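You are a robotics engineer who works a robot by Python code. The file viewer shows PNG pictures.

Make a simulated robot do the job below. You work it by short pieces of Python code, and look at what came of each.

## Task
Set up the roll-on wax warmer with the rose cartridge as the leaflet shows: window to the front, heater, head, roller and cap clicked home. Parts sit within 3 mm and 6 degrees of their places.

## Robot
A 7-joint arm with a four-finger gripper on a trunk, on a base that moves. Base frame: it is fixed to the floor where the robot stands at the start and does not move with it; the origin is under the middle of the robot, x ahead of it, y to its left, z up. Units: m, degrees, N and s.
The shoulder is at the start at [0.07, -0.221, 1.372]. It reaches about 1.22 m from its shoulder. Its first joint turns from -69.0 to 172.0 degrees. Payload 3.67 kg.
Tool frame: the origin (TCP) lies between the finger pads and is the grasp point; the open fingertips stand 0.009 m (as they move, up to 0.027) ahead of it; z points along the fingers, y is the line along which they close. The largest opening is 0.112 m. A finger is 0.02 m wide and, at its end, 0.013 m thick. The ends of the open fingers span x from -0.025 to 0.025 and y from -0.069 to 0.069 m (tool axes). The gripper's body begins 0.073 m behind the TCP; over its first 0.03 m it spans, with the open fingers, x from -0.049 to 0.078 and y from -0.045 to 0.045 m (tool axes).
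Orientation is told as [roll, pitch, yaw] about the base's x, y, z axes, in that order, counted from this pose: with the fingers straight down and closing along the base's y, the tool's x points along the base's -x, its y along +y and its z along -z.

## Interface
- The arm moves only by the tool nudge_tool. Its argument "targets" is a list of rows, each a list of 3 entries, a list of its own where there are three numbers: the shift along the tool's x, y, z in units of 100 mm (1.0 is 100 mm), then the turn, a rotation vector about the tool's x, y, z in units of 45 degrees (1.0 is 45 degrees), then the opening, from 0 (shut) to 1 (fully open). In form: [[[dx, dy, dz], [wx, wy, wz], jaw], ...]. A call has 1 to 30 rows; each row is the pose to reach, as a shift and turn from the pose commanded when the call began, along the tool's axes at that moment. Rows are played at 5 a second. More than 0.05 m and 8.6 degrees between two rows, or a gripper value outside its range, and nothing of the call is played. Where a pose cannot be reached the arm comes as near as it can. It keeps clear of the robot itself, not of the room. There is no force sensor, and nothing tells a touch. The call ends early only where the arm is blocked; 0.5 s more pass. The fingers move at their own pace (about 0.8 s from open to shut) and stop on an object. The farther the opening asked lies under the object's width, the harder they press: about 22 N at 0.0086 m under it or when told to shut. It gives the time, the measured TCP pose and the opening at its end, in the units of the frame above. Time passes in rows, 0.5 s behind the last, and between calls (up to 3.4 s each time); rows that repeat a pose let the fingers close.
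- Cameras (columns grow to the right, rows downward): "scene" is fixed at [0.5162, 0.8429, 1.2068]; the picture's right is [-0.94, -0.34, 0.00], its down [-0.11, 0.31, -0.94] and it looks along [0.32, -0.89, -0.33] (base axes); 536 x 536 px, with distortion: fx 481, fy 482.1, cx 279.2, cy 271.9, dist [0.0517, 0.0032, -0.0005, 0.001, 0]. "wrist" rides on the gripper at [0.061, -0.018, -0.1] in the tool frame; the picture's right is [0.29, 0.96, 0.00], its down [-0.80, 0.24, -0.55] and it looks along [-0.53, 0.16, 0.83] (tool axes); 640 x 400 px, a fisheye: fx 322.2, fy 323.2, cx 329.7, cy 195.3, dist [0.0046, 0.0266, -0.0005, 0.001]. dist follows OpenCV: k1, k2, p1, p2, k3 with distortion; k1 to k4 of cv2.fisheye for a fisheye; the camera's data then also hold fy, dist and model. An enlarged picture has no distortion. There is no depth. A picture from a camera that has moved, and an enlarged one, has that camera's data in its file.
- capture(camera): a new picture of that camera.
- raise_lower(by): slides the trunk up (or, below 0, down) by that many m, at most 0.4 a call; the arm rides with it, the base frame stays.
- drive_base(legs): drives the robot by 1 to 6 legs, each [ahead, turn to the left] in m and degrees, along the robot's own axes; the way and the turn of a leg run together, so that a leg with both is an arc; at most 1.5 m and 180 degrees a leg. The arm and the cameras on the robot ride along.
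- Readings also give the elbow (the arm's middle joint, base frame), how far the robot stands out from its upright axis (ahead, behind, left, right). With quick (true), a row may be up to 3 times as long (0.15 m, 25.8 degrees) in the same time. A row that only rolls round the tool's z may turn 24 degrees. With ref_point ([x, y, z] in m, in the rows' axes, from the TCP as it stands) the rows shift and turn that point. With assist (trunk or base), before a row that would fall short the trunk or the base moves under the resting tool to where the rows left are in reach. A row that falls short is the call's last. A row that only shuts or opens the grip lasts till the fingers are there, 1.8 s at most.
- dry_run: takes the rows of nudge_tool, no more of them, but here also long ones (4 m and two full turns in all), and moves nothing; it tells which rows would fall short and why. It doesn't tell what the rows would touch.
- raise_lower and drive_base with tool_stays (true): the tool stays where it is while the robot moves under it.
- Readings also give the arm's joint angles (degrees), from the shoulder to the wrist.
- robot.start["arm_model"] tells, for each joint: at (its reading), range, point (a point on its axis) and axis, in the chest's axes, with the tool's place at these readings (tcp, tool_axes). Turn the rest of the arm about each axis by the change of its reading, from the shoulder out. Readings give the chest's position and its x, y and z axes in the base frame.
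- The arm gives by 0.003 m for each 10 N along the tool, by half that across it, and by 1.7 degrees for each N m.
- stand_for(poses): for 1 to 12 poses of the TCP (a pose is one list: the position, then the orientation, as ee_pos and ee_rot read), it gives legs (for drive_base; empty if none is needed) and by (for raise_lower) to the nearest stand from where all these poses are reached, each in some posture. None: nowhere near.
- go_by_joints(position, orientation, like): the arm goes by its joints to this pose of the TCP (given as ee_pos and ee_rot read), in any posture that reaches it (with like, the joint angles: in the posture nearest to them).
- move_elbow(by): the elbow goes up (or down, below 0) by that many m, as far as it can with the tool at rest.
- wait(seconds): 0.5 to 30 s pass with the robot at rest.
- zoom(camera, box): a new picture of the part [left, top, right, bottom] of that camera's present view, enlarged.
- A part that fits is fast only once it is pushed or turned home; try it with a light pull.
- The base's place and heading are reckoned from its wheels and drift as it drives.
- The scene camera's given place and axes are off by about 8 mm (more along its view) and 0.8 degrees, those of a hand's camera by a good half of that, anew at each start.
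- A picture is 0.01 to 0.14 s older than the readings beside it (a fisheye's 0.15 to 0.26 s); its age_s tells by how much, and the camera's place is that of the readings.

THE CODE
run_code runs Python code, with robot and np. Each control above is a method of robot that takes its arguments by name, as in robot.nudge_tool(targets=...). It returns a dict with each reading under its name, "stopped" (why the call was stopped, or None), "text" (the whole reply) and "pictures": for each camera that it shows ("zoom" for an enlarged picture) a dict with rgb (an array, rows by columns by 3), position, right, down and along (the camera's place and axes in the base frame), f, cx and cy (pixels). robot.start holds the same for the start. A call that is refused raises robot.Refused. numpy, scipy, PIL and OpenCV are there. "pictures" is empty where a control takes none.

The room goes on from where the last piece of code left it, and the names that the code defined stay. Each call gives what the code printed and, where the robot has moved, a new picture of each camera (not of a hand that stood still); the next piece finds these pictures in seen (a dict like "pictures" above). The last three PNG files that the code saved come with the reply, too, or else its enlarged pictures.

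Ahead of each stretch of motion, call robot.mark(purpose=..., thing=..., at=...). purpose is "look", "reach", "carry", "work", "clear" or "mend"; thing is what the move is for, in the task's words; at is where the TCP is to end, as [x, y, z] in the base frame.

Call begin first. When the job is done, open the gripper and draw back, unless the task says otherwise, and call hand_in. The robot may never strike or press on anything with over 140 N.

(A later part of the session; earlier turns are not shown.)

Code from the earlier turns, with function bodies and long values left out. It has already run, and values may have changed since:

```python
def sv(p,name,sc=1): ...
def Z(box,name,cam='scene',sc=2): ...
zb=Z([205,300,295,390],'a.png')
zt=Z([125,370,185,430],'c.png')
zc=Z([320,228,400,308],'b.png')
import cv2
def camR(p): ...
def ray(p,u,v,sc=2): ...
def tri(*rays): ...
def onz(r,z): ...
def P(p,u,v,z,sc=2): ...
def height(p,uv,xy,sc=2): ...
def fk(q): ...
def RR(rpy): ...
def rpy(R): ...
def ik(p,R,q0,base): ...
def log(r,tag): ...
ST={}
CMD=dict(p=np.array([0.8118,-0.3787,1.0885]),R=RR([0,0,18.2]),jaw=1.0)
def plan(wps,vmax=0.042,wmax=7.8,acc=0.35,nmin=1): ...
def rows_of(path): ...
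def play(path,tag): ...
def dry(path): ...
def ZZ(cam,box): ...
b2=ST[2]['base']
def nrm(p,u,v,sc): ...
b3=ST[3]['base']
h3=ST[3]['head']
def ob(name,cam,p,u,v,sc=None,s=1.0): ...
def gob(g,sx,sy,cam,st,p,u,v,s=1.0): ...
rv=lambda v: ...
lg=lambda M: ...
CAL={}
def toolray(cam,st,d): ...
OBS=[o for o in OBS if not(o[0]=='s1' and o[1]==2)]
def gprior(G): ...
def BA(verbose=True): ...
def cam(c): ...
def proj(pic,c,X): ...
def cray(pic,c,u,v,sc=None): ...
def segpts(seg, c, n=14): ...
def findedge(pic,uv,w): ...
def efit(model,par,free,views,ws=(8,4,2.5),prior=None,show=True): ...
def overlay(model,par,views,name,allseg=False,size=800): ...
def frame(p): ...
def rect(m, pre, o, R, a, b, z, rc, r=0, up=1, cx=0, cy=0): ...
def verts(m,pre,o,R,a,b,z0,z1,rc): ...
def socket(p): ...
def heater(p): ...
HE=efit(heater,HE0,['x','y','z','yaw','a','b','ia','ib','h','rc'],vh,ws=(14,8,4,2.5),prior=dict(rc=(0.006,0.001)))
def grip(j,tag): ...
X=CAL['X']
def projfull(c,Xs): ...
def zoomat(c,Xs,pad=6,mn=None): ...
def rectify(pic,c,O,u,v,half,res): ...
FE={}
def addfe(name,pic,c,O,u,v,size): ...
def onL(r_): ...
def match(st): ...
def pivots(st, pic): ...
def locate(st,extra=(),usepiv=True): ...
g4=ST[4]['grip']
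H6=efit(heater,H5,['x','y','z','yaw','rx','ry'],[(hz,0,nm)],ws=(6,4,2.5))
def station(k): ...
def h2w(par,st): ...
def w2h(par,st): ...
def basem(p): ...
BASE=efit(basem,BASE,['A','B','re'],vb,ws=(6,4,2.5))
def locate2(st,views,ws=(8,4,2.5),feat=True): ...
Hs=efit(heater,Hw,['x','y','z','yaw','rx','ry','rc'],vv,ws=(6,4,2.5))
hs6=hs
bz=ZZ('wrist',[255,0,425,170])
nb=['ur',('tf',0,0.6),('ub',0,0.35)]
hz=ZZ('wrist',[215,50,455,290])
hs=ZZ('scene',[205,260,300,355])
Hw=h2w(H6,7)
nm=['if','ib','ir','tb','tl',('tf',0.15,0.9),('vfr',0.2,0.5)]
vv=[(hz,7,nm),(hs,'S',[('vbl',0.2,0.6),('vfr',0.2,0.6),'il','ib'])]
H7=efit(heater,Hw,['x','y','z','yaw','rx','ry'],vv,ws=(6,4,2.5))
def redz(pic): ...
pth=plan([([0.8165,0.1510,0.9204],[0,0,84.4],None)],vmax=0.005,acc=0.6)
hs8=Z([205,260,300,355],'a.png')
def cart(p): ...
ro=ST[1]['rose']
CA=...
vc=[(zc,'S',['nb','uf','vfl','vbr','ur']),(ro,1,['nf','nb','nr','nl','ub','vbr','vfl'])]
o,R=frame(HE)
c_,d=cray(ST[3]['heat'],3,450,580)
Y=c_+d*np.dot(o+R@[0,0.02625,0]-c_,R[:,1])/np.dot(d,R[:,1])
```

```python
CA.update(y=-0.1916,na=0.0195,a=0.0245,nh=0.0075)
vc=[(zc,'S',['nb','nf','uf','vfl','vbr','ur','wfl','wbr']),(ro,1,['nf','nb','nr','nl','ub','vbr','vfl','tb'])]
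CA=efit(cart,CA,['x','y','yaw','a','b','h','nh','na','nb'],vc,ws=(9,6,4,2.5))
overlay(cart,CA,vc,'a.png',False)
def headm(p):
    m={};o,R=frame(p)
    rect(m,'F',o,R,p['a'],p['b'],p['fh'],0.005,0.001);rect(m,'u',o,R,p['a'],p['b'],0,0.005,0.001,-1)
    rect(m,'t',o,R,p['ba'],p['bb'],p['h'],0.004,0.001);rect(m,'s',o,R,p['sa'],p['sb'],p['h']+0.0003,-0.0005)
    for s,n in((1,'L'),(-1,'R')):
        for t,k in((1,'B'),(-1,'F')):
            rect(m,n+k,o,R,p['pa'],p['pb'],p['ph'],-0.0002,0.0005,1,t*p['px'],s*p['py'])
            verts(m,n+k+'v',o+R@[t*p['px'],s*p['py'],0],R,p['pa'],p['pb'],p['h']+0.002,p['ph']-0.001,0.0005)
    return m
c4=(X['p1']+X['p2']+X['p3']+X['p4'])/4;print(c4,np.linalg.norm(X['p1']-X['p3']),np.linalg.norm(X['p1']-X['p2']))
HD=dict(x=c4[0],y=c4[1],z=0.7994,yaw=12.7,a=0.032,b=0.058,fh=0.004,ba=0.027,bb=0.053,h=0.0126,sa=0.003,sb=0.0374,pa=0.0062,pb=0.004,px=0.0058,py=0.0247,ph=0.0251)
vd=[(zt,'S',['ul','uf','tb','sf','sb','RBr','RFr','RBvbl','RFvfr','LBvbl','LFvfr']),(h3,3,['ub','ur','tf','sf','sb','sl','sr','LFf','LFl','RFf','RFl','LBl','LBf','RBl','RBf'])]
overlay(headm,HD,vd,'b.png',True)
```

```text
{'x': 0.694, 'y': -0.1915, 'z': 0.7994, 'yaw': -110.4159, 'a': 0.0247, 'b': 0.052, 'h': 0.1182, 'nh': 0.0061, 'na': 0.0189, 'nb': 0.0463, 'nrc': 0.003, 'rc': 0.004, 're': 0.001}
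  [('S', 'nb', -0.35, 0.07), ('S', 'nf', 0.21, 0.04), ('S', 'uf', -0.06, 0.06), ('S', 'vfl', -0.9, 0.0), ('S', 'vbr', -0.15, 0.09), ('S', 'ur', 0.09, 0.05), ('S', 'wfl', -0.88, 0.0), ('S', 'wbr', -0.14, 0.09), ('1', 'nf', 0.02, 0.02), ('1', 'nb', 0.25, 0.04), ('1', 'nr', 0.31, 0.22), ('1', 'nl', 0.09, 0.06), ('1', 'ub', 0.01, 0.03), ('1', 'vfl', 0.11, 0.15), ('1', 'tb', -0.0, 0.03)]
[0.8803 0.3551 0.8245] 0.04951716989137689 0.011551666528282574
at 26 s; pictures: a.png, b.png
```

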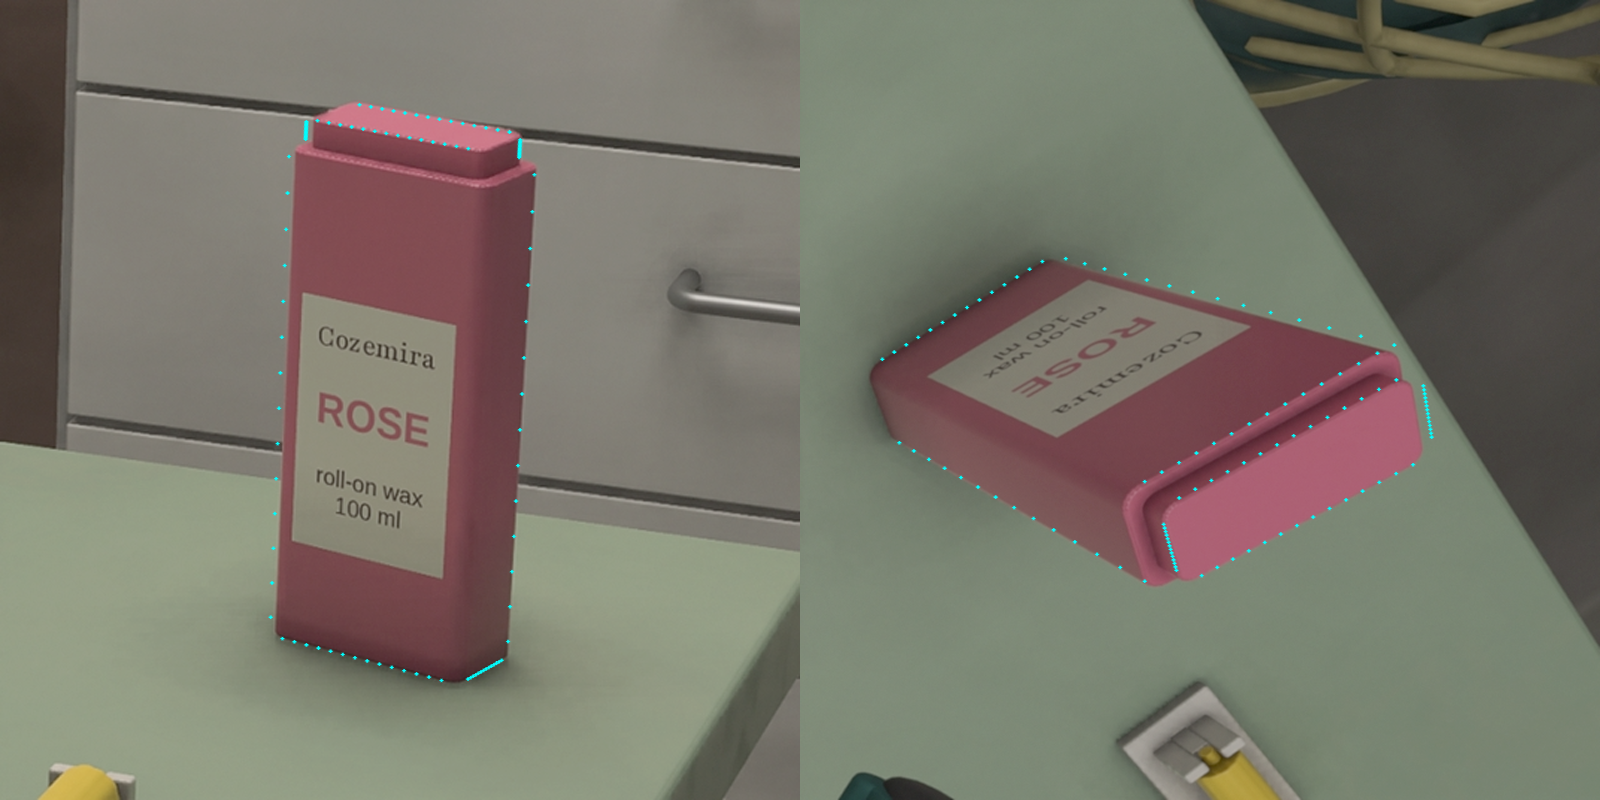

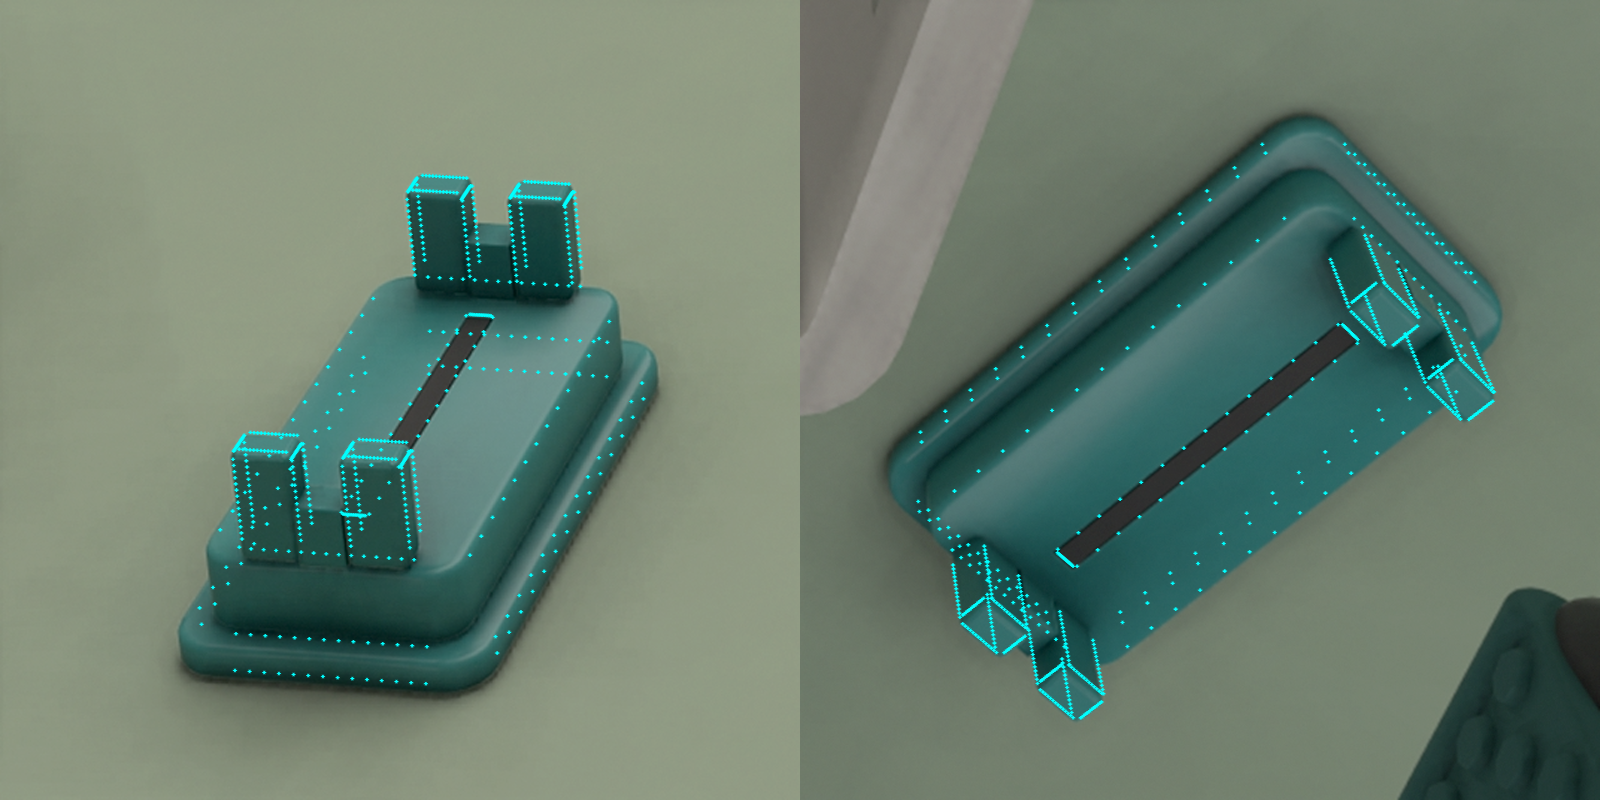

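```python
CA.update(x=0.694,y=-0.1916,yaw=-109.5,a=0.024,b=0.050,nb=0.0445,na=0.0185,h=0.1175,nh=0.0068)
CA=efit(cart,CA,['x','y','yaw','a','b','h','nh','na','nb'],vc,ws=(6,4,2.5))
robot.mark(purpose='clear',thing='heater',at=[0.816,0.151,0.965])
rel=[(np.array([0.8165,0.151,0.9190]),CMD['R'],0.52)]*2
r=play(rel,'release heater')
robot.mark(purpose='reach',thing='rose cartridge',at=[0.694,-0.192,0.93])
pth=plan([([0.8165,0.151,0.955],[0,0,84.4],0.52),([0.80,0.10,0.99],[0,0,70],0.52),([0.705,-0.16,0.985],[0,0,-11],0.52),([0.694,-0.192,0.966],[0,0,-19.5],0.52)],vmax=0.036,acc=0.25)
r=play(pth,'above rose')
```

```text
{'x': 0.6939, 'y': -0.1915, 'z': 0.7994, 'yaw': -110.4259, 'a': 0.0247, 'b': 0.0519, 'h': 0.1182, 'nh': 0.0062, 'na': 0.0188, 'nb': 0.0427, 'nrc': 0.003, 'rc': 0.004, 're': 0.001}
  [('S', 'nb', -0.19, 0.05), ('S', 'nf', 0.4, 0.03), ('S', 'uf', -0.04, 0.07), ('S', 'vfl', -0.93, 0.0), ('S', 'vbr', -0.16, 0.08), ('S', 'ur', 0.13, 0.03), ('S', 'wfl', -0.03, 0.04), ('S', 'wbr', -0.21, 0.21), ('1', 'nf', -0.01, 0.02), ('1', 'nb', 0.09, 0.03), ('1', 'nr', 0.03, 0.03), ('1', 'nl', 0.6, 0.34), ('1', 'ub', 0.01, 0.05), ('1', 'vfl', 0.09, 0.16), ('1', 'tb', 0.0, 0.05)]
release heater t 26.3 pos [0.814, 0.1518, 0.9212] rot [-0.1, 0.1, 84.4] w 0.0581 q [121.7, -13.3, 5.6, 109.1, 10.1, -11.8, -61.7] stopped None base [0.169, 0.0231, 18.4] chest [0.168, 0.0251, 1.3709]
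  cmd [0.8165 0.151  0.919 ] [ 0.   0.  84.4] diff mm [-2.5  0.8  2.2]
above rose t 30.6 pos [0.692, -0.1915, 0.9673] rot [0.2, 0.1, -19.4] w 0.0578 q [133.0, 25.4, -11.3, 137.8, 41.5, 12.3, -29.7] stopped None base [0.1689, 0.0231, 18.4] chest [0.1688, 0.0257, 1.3715]
  cmd [ 0.694 -0.192  0.966] [  0.    0.  -19.5] diff mm [-2.   0.5  1.3]
at 31 s; pictures: scene, wrist
```

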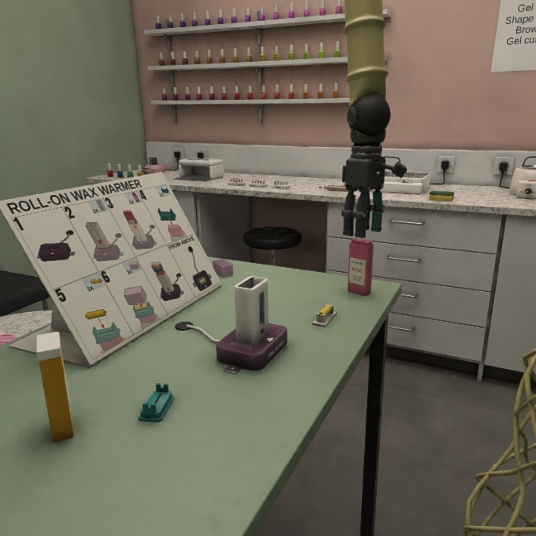

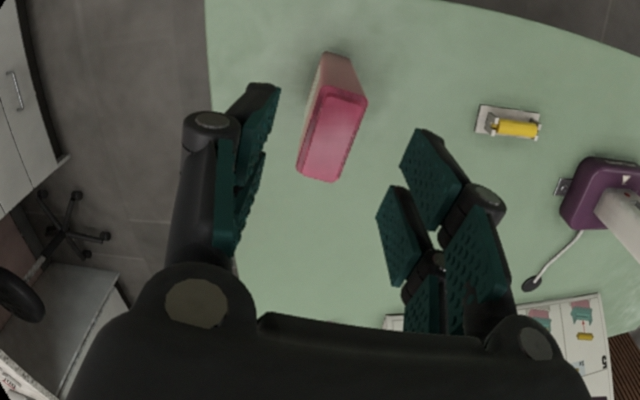

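```python
station(8);locate(8,usepiv=False)
ST[8]['rose']=Z([260,45,405,190],'a.png','wrist',1.6)
ST[8]['roll']=Z([468,82,548,162],'b.png','wrist',1.6)
ST[8]['grip']=Z([320,150,410,240],'c.png')
ST[8]['base']=ZZ('wrist',[530,135,640,245])
hs9=ZZ('scene',[222,265,282,325]);hs10=ZZ('scene',[205,265,300,360])
```

```text
st 8 [ 0.6926 -0.1916  0.9672] [  0.22   0.1  -19.55] vs cmd mm [-1.39  0.42  1.23] deg [ 0.24  0.02 -0.05] sd [0.61 0.68 0.72]
   [('tri', 0.5), ('L56', 0.5), ('L5a', 0.2), ('L5b', 0.0), ('L5c', 0.7), ('L5e', 0.4)]
at 31 s; pictures: a.png, b.png, c.png
```

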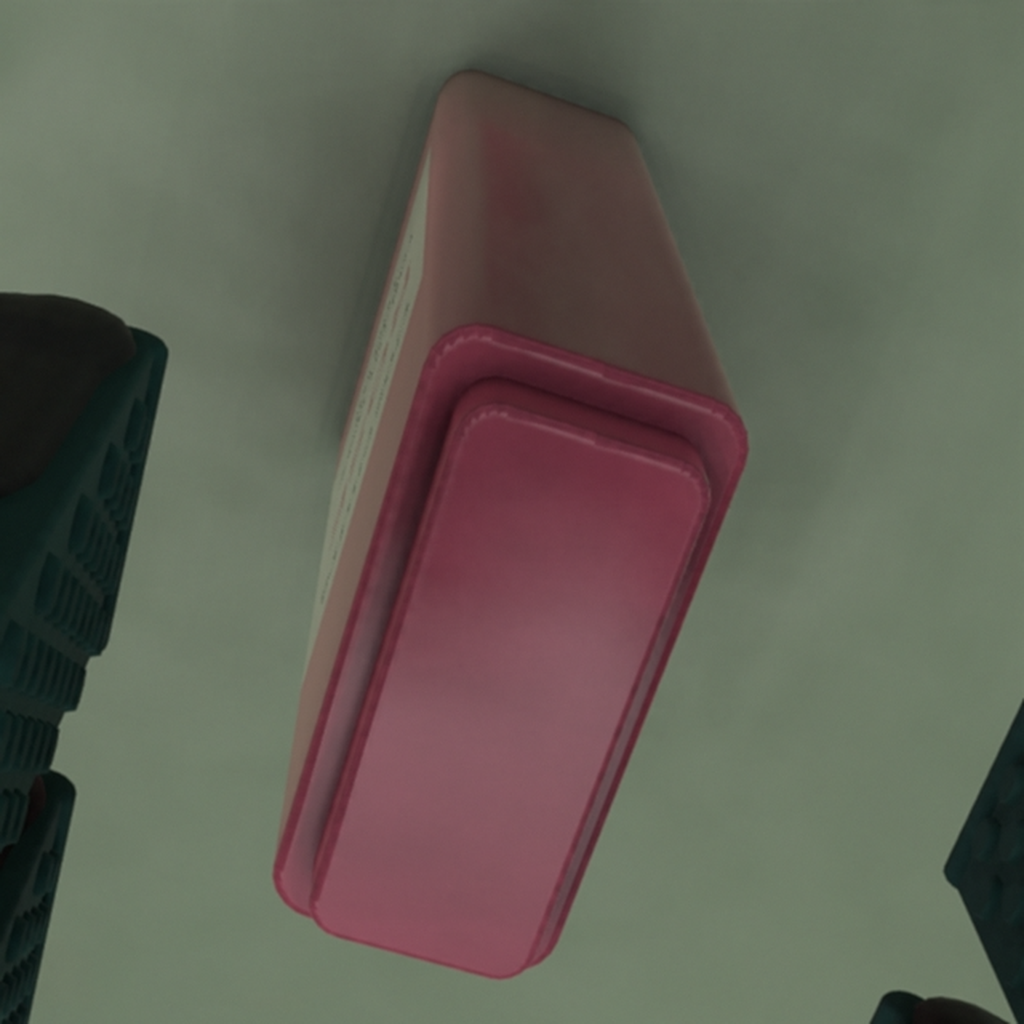

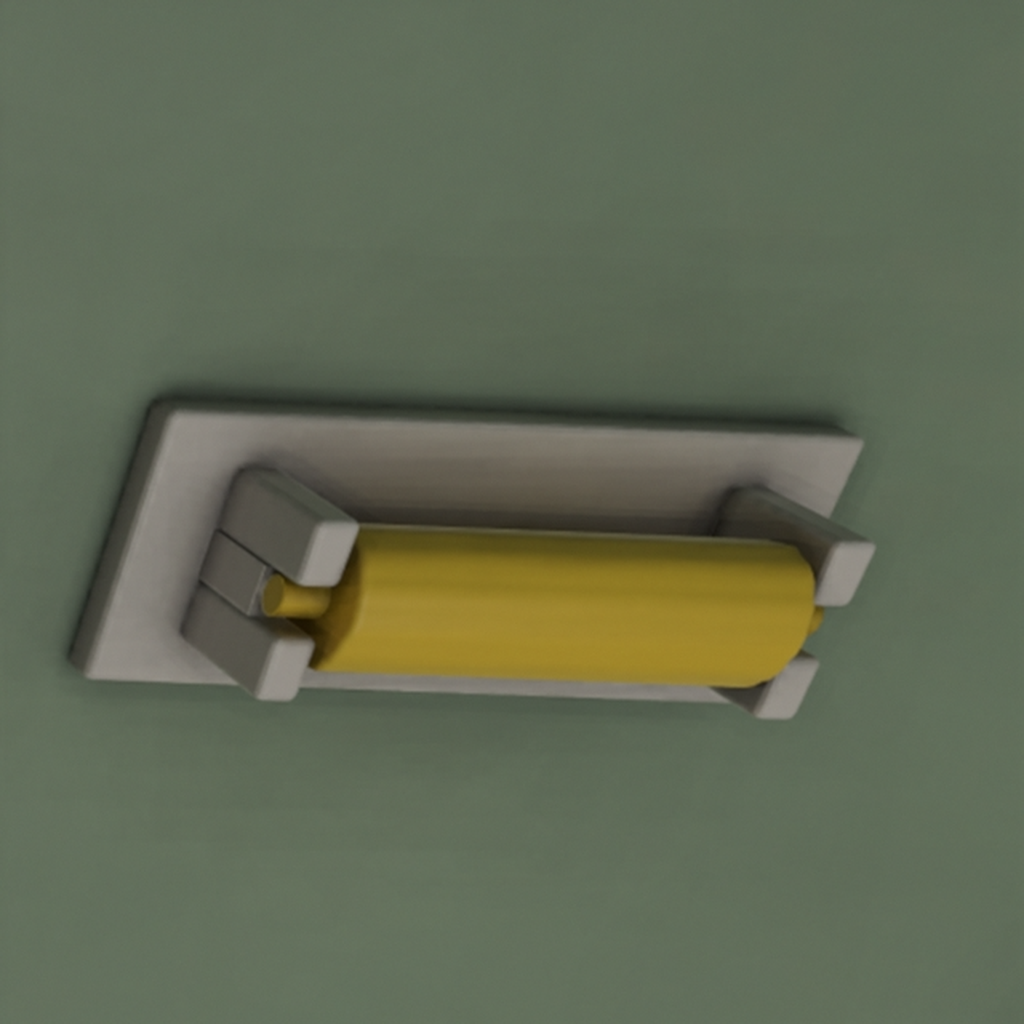

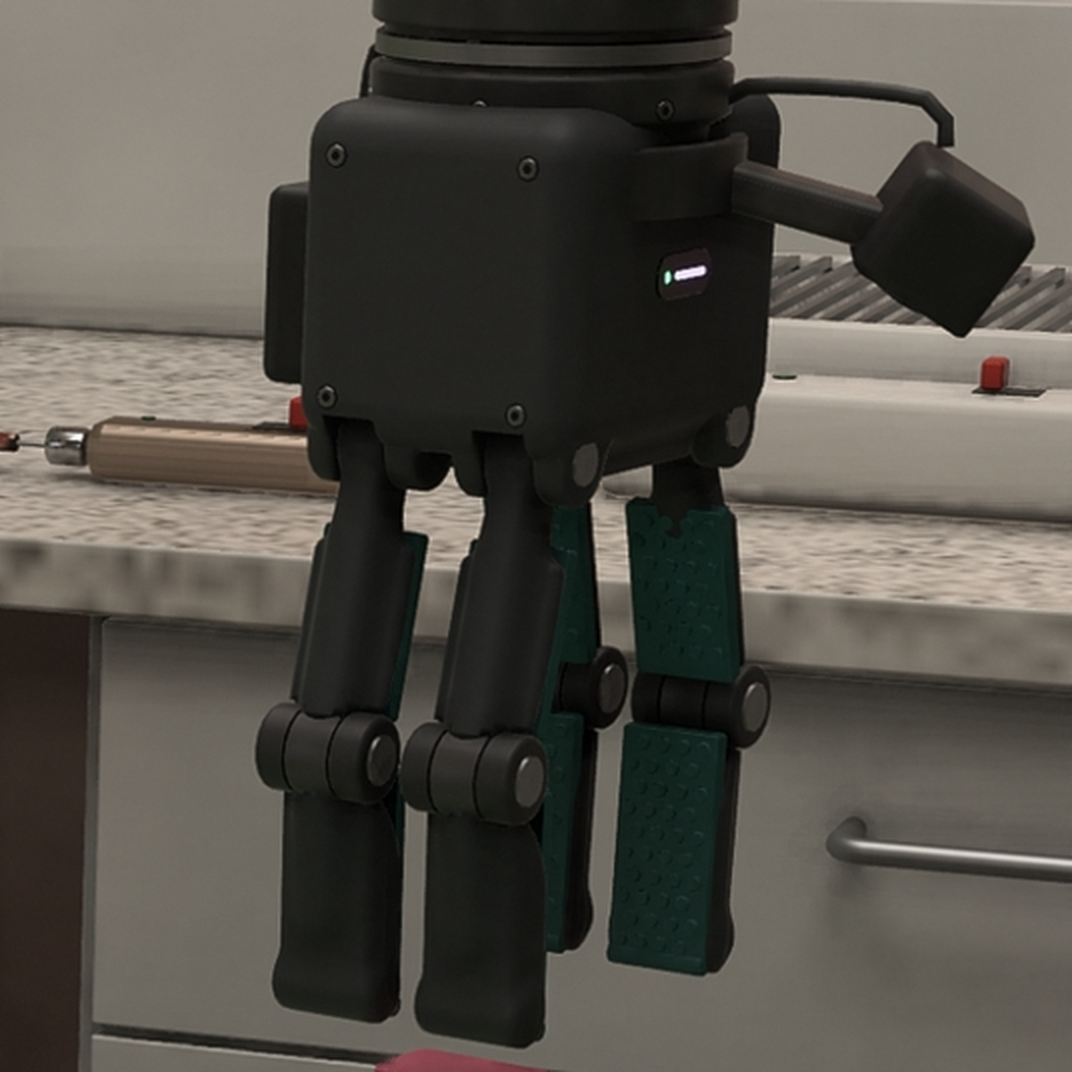

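```python
r8=ST[8]['roll'];g8=ST[8]['grip']
for n,uv in dict(q2=(331,553),q1=(287,670),q4=(845,573),q3=(788,688)).items(): ob(n,8,r8,*uv)
for a in [('SU',-1,1,'S',8,g8,337,154),('SU',1,1,'S',8,g8,528,168),('SL',-1,1,'S',8,g8,326,397),('SL',1,1,'S',8,g8,516,414),('A',1,1,'S',8,g8,586,465),('A',1,-1,'S',8,g8,738,427),
          ('A',-1,-1,'S',4,g4,300,353),('A',-1,1,'S',4,g4,604,385),('SU',-1,1,'S',4,g4,691,62),('SU',1,1,'S',4,g4,795,23),('SL',-1,1,'S',4,g4,696,324),('SL',1,1,'S',4,g4,796,276)]: gob(*a)
b4=ST[4]['base']
for n,uv in dict(dm=(478,554),dp=(437,693),apex=(646,717),tm=(746,681)).items(): ob(n,4,b4,*uv)
done=set()
for k in (4,8):
    for nm,O,d,_ in ST[k]['m']:
        if nm[0]!='L': continue
        if nm not in done:
            done.add(nm);e=CAL['S'][1].T@(O-CAL['S'][0]);OBS.append((nm,'S',e/np.linalg.norm(e),0.0003));CAL['X'][nm]=O
        OBS.append((nm,k,d,0.0008))
OBS=[o for o in OBS if not(o[0]=='q2' and o[1]=='S')]
import copy;CAL1=copy.deepcopy(CAL)
BA(2)
for n in ['apex','dm','dp','p1','p4','q1','q2','q3','q4','lcor','lcross']: print(n,CAL['X'][n],((CAL['X'][n]-CAL1['X'][n])*1000).round(2))
ro8=ST[8]['rose']
CA.update(x=0.6935,y=-0.1916,yaw=-110,a=0.0245,b=0.0505,nb=0.0435,na=0.0188,h=0.1177,nh=0.0066)
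vc=[(zc,'S',['nb','uf','vfl','vbr','wfl','wbr']),(ro,1,['nf','nr','ub','vfl']),(ro8,8,['tf','nl','vfr','ur','vbr','ub','nf','nb','vbl'])]
overlay(cart,CA,vc,'a.png',False,640)
```

```text
cost 33.96395629907739 486
scene [-1.6061 11.5861 -2.423 ] [-0.3072 -0.4759 -0.0433]
mount [ 0.5911 -3.2854 -0.8519] [-0.5701  0.0683 -0.0287]
1 [ 0.8118 -0.3782  1.0879] [ 0.09  0.21 18.36] vs cmd [-0.   0.5 -0.6] [0.02 0.22 0.16]
2 [0.8486 0.0704 1.0415] [ 0.19  0.1  87.76] vs cmd [-1.4  0.4  1.5] [-0.09  0.2  -0.24]
3 [0.9822 0.3474 0.9689] [ -0.04  -0.1  130.61] vs cmd [-2.8  1.4  0.9] [0.1  0.03 0.11]
4 [0.8166 0.1531 0.9424] [ 0.08 -0.02 84.92] vs cmd [-0.9  0.6  0.9] [0.03 0.08 0.02]
8 [ 0.6923 -0.1914  0.9666] [  0.23  -0.03 -19.42] vs cmd [-1.7  0.6  0.6] [ 0.2  -0.1   0.08]
apex [0.7895 0.1552 0.8296] [-0.6  -0.02 -0.  ]
dm [0.8149 0.1429 0.8135] [-0.69 -0.13 -0.13]
dp [0.8166 0.1628 0.8133] [-0.72 -0.09 -0.13]
p1 [0.8908 0.3324 0.8243] [-0.6   0.15 -0.13]
p4 [0.8686 0.3782 0.8244] [-0.63  0.21 -0.06]
q1 [ 0.7332 -0.0451  0.8205] [-0.65 -0.32 -0.11]
q2 [ 0.7219 -0.0441  0.8204] [-0.79 -0.18 -0.47]
q3 [0.7378 0.0042 0.8206] [-0.86 -0.28 -0.31]
q4 [0.7262 0.0053 0.8206] [-0.82 -0.31 -0.2 ]
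lcor [ 1.0155 -0.1161  0.8111] [-0.56 -0.06 -0.55]
lcross [1.0979 0.0775 0.9242] [-0.13 -0.16 -0.55]
at 31 s; pictures: a.png
```

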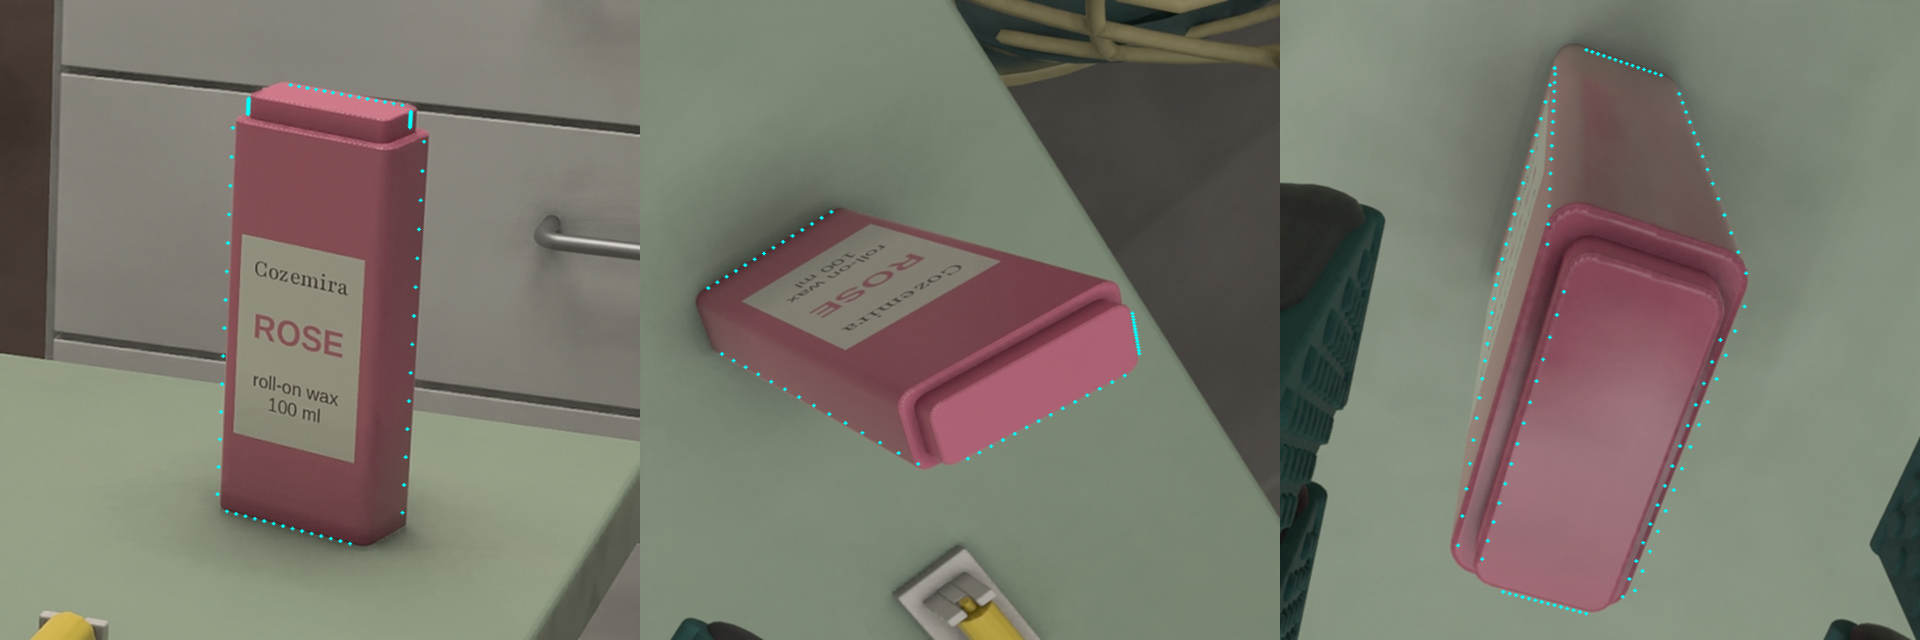

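```python
X=CAL['X']
LP=np.array([X[k] for k in X if k[0] in 'lL']);Lc=LP.mean(0);Ln=np.linalg.svd(LP-Lc)[2][2];Ln*=np.sign(Ln[2]);print(Ln,((LP-Lc)@Ln*1000).round(2))
for nm,F in FE.items():
    if nm[0]=='L':
        d=CAL['S'][1]@CAL1['S'][1].T@(F['O']-CAL1['S'][0]);F['O']=onL((CAL['S'][0],d))
    else: F['O']=F['O']+X['apex']-CAL1['X']['apex']
BASE['x']-=0.0007
vb=[(zb,'S',['tb','tr','sb','sr',('sl',0.4,1)]),(b2,2,['tf','tl','ur','sf','sb','sr']),(b3,3,['tf','tr','sf','sb','sl','sr']),(b4,4,['ur',('tf',0,0.6),('ub',0,0.35),'sr',('sb',0,0.5),'sf'])]
BASE=efit(basem,BASE,['x','y','z','yaw','a','b','A','B','re'],vb,ws=(4,2.5))
CA.update(x=0.6928,y=-0.1918,yaw=-110.8)
vc=[(zc,'S',['nb','uf','vfl','vbr','wfl','wbr']),(ro,1,['nf','nr','ub','vfl']),(ro8,8,['tf','nl',('vfr',0,0.9),'ur','ub','vbl'])]
CA=efit(cart,CA,['x','y','z','yaw','a','b','h','nh','na','nb'],vc,ws=(6,4,2.5),prior=dict(h=(0.1175,0.0003),z=(0.7993,0.0003)))
overlay(cart,CA,[(zc,'S',[]),(ro8,8,[])],'a.png',True)
HS=dict(H7,x=BASE['x'],y=BASE['y'],yaw=BASE['yaw'],rx=0,ry=0,z=0.8132)
vv=[(hs9,'S',['il','ib','if','ir','tr','tb']),(hs10,'S',[('vbl',0.2,0.95),('vfr',0.2,0.95)])]
HS2=efit(heater,HS,['x','z','rc'],vv,ws=(4,2.5))
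overlay(heater,HS,vv,'b.png')
```

```text
[-0.8616  0.0709  0.5025] [ 0.16  0.04  0.04  0.1  -0.09  0.41 -0.67 -0.03  0.31 -0.13 -0.16]
{'x': 0.8158, 'y': 0.1529, 'z': 0.8291, 'yaw': -5.1437, 'a': 0.039, 'b': 0.0609, 'A': 0.0892, 'B': 0.1234, 'cx': 0.0, 're': 0.0028, 'rc': 0.015}
  [('S', 'tb', -0.14, 0.06), ('S', 'tr', 0.01, 0.05), ('S', 'sb', -0.0, 0.0), ('S', 'sr', -0.08, 0.04), ('S', 'sl', -0.14, 0.06), ('2', 'tf', -0.01, 0.08), ('2', 'tl', 0.01, 0.06), ('2', 'ur', -0.11, 0.05), ('2', 'sf', -0.01, 0.03), ('2', 'sb', -0.06, 0.02), ('2', 'sr', -0.11, 0.03), ('3', 'tf', 0.07, 0.05), ('3', 'tr', 0.12, 0.1), ('3', 'sf', -0.0, 0.0), ('3', 'sb', 0.0, 0.04), ('3', 'sl', 0.01, 0.08), ('3', 'sr', 0.08, 0.04), ('4', 'ur', -0.0, 0.05), ('4', 'tf', -0.03, 0.09), ('4', 'ub', 0.05, 0.07), ('4', 'sr', 0.03, 0.02), ('4', 'sb', 0.08, 0.06), ('4', 'sf', 0.04, 0.04)]
{'x': 0.6933, 'y': -0.1922, 'z': 0.7992, 'yaw': -110.4961, 'a': 0.0244, 'b': 0.0521, 'h': 0.1176, 'nh': 0.007, 'na': 0.0194, 'nb': 0.0425, 'nrc': 0.003, 'rc': 0.004, 're': 0.001}
  [('S', 'nb', -0.06, 0.05), ('S', 'uf', 0.09, 0.04), ('S', 'vfl', -0.82, 0.0), ('S', 'vbr', -0.23, 0.03), ('S', 'wfl', 0.0, 0.03), ('S', 'wbr', -0.45, 0.47), ('1', 'nf', -0.05, 0.03), ('1', 'nr', 0.02, 0.03), ('1', 'ub', 0.21, 0.06), ('1', 'vfl', -0.08, 0.19), ('8', 'tf', 0.0, 0.01), ('8', 'nl', -0.02, 0.0), ('8', 'vfr', -0.06, 0.13), ('8', 'ur', 0.18, 0.02), ('8', 'ub', 0.02, 0.1), ('8', 'vbl', -0.1, 0.15)]
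{'x': 0.8156, 'y': 0.1529, 'z': 0.8131, 'yaw': -5.1437, 'a': 0.0376, 'b': 0.0591, 'ia': 0.0261, 'ib': 0.0525, 'h': 0.1152, 'rc': 0.0065, 're': 0.0015, 'rx': 0.0, 'ry': 0.0}
  [('S', 'il', 0.05, 0.01), ('S', 'ib', 0.09, 0.02), ('S', 'if', 0.16, 0.04), ('S', 'ir', 0.0, 0.02), ('S', 'tr', -0.14, 0.02), ('S', 'tb', -0.2, 0.03), ('S', 'vbl', 0.01, 0.12), ('S', 'vfr', 0.01, 0.06)]
at 31 s; pictures: a.png, b.png
```

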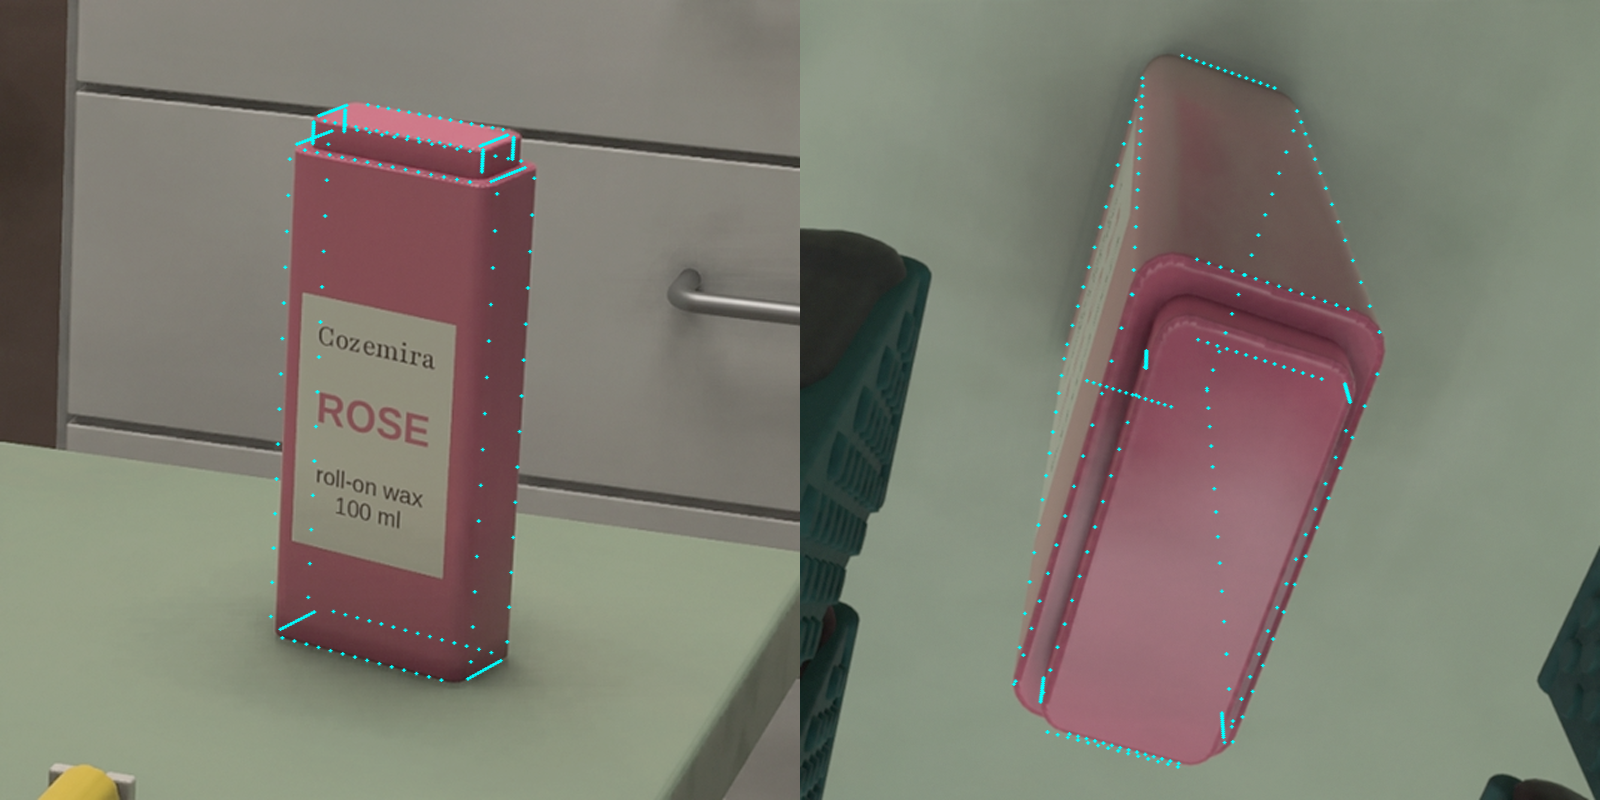

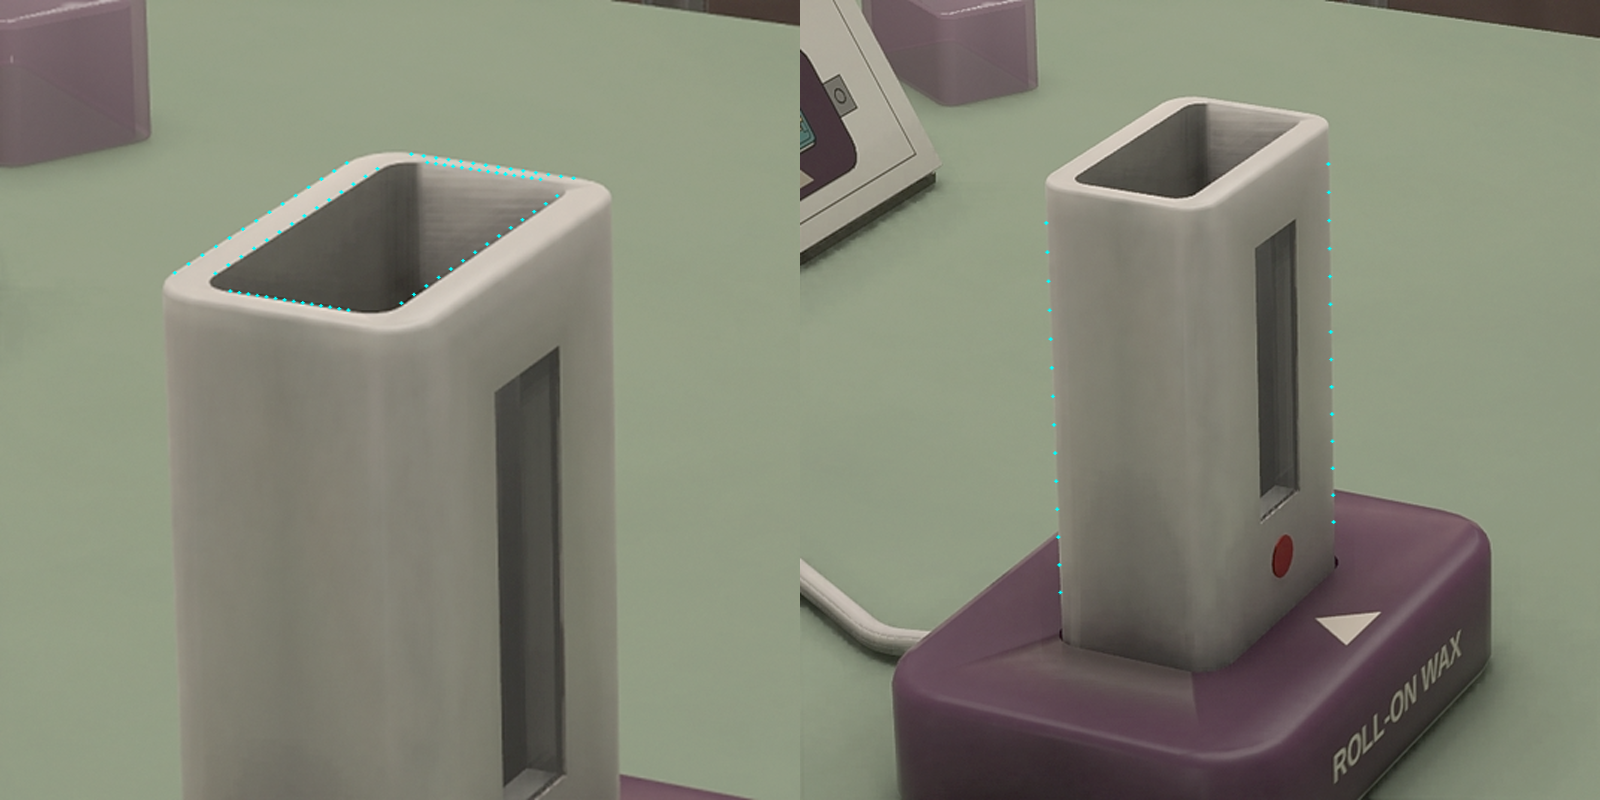

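```python
CA.update(x=0.6926,y=-0.1919,b=0.051,nb=0.0444,a=0.0246)
CA=efit(cart,CA,['x','y','z','yaw','a','b','h','nh','na','nb','rc'],vc,ws=(3,2.5,2.5),prior=dict(h=(0.1175,0.0003),z=(0.7993,0.0003),rc=(0.004,0.0003)))
overlay(cart,CA,[(zc,'S',[]),(ro8,8,[])],'a.png',True)
print(w2h(CA,8))
```

```text
{'x': 0.6925, 'y': -0.192, 'z': 0.7992, 'yaw': -110.5306, 'a': 0.0242, 'b': 0.05, 'h': 0.1184, 'nh': 0.0063, 'na': 0.0195, 'nb': 0.0443, 'nrc': 0.003, 'rc': 0.0029, 're': 0.001}
  [('S', 'nb', -0.0, 0.07), ('S', 'uf', 0.08, 0.03), ('S', 'vfl', 0.07, 0.06), ('S', 'vbr', 0.0, 0.04), ('S', 'wfl', 0.01, 0.03), ('S', 'wbr', -0.01, 0.06), ('1', 'nf', 0.0, 0.05), ('1', 'nr', -0.07, 0.21), ('1', 'ub', 0.16, 0.03), ('1', 'vfl', 0.09, 0.16), ('8', 'tf', 0.02, 0.02), ('8', 'nl', -0.03, 0.01), ('8', 'vfr', -0.09, 0.12), ('8', 'ur', 0.04, 0.02), ('8', 'ub', -0.01, 0.03), ('8', 'vbl', -0.17, 0.17)]
{'x': np.float64(0.0011882026115585412), 'y': np.float64(0.00023873795165881798), 'z': np.float64(-0.16746671452418108), 'yaw': np.float64(-1.1102271824279737), 'a': np.float64(0.024158387398491528), 'b': np.float64(0.04996608468203279), 'h': np.float64(0.1184266796353209), 'nh': np.float64(0.00633996852802018), 'na': np.float64(0.01946560852639162), 'nb': np.float64(0.044299883590292556), 'nrc': 0.003, 'rc': np.float64(0.002921132937277354), 're': 0.001, 'rx': np.float64(-0.026204587974188457), 'ry': np.float64(-0.2261636867407786)}
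at 31 s; pictures: a.png
```

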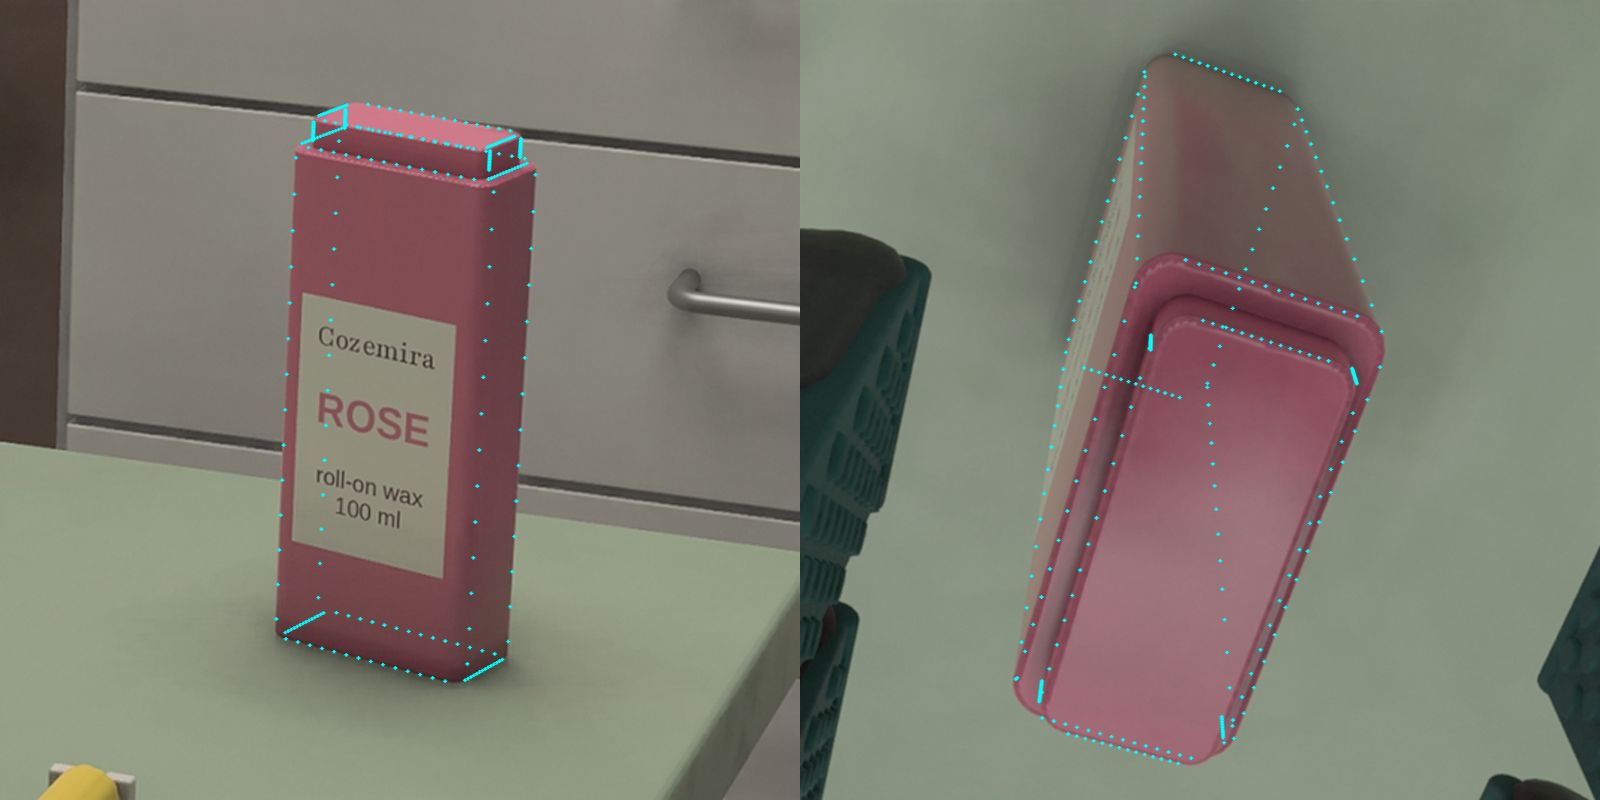

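```python
robot.mark(purpose='reach',thing='rose cartridge',at=[0.6925,-0.192,0.931])
pth=plan([([0.6942,-0.1927,0.9302],[0,0,-20.6],0.44)],vmax=0.016,acc=0.35)
pth+=[(pth[-1][0],pth[-1][1],0.0)]*2
r=play(pth,'grip rose')
pthc=plan([([0.695,-0.191,0.955],[0,0,-20.6],None),([0.735,-0.08,1.04],[0,0,20],None),([0.803,0.115,1.085],[0,0,77],None),([0.8166,0.1523,1.064],[0,0,84.85],None)],vmax=0.03,acc=0.14)
for p_,R_,j in pthc: print(p_,rpy(R_)[2].round(1),round(j,2))
dry(pthc)
```

```text
grip rose t 32.9 pos [0.6917, -0.1927, 0.9322] rot [-0.1, 0.2, -20.4] w 0.0253 q [128.1, 28.7, -8.7, 135.6, 40.0, 15.6, -28.6] stopped None base [0.169, 0.0231, 18.4] chest [0.1685, 0.026, 1.3715]
  cmd [ 0.6942 -0.1927  0.9302] [  0.    0.  -20.6] diff mm [-2.5  0.   2. ]
[ 0.6942 -0.1927  0.9323] -20.6 0.0
[ 0.6943 -0.1925  0.9384] -20.6 0.0
[ 0.6947 -0.1917  0.9486] -20.6 0.0
[ 0.6957 -0.1892  0.9625] -20.3 0.0
[ 0.699  -0.1807  0.9783] -17.5 0.0
[ 0.7044 -0.1659  0.9937] -11.9 0.0
[ 0.7108 -0.1479  1.0069] -5.0 0.0
[ 0.7179 -0.128   1.0185] 2.6 0.0
[ 0.7252 -0.1075  1.0285] 10.3 0.0
[ 0.7328 -0.0861  1.0376] 18.0 0.0
[ 0.7411 -0.0629  1.0465] 25.6 0.0
[ 0.7494 -0.039   1.0548] 33.3 0.0
[ 0.7579 -0.0145  1.0626] 41.0 0.0
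[0.7666 0.0107 1.0696] 48.7 0.0
[0.7756 0.0369 1.0758] 56.3 0.0
[0.785  0.064  1.0808] 64.0 0.0
[0.7937 0.0888 1.0838] 70.5 0.0
[0.8012 0.1099 1.085 ] 75.8 0.0
[0.8072 0.1267 1.0819] 79.6 0.0
[0.8114 0.1382 1.0747] 82.1 0.0
[0.8143 0.146  1.0687] 83.6 0.0
[0.816  0.1507 1.0652] 84.5 0.0
[0.8166 0.1523 1.064 ] 84.9 0.0
23 every row is in reach
at 33 s; pictures: scene, wrist
```

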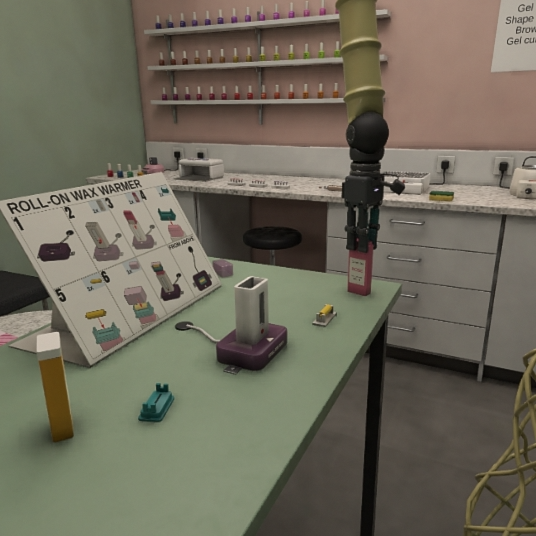

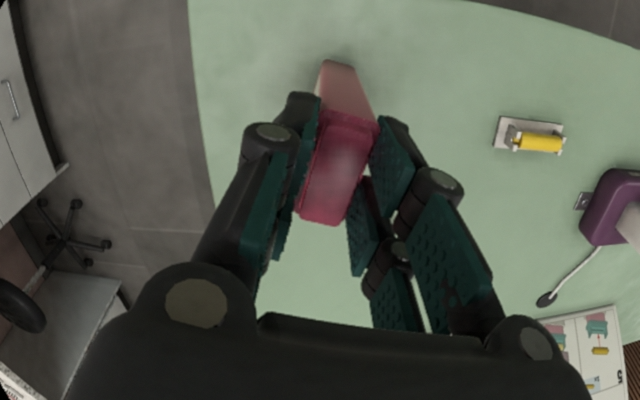

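```python
station(9)
cz=Z([245,50,425,230],'a.png','wrist',1.6)
Z([325,215,395,285],'b.png')
CH=dict(CA,x=0,y=0,z=-0.1318,yaw=0,rx=0,ry=0)
ncz=['nl',('vfr',0,0.7),'ur',('vbr',0,0.5),('tf',0.5,1)]
CH9=efit(cart,CH,['x','y','yaw','ry'],[(cz,0,ncz)],ws=(8,4,2.5))
overlay(cart,CH9,[(cz,0,ncz)],'c.png',True)
```

```text
{'x': -0.0003, 'y': 0.0004, 'z': -0.1318, 'yaw': 1.9737, 'a': 0.0242, 'b': 0.05, 'h': 0.1184, 'nh': 0.0063, 'na': 0.0195, 'nb': 0.0443, 'nrc': 0.003, 'rc': 0.0029, 're': 0.001, 'rx': 0.0, 'ry': 0.3463}
  [('0', 'nl', -0.03, 0.06), ('0', 'vfr', 0.13, 0.12), ('0', 'ur', 0.09, 0.15), ('0', 'vbr', -0.1, 0.11), ('0', 'tf', 0.0, 0.16)]
at 33 s; pictures: a.png, b.png, c.png
```

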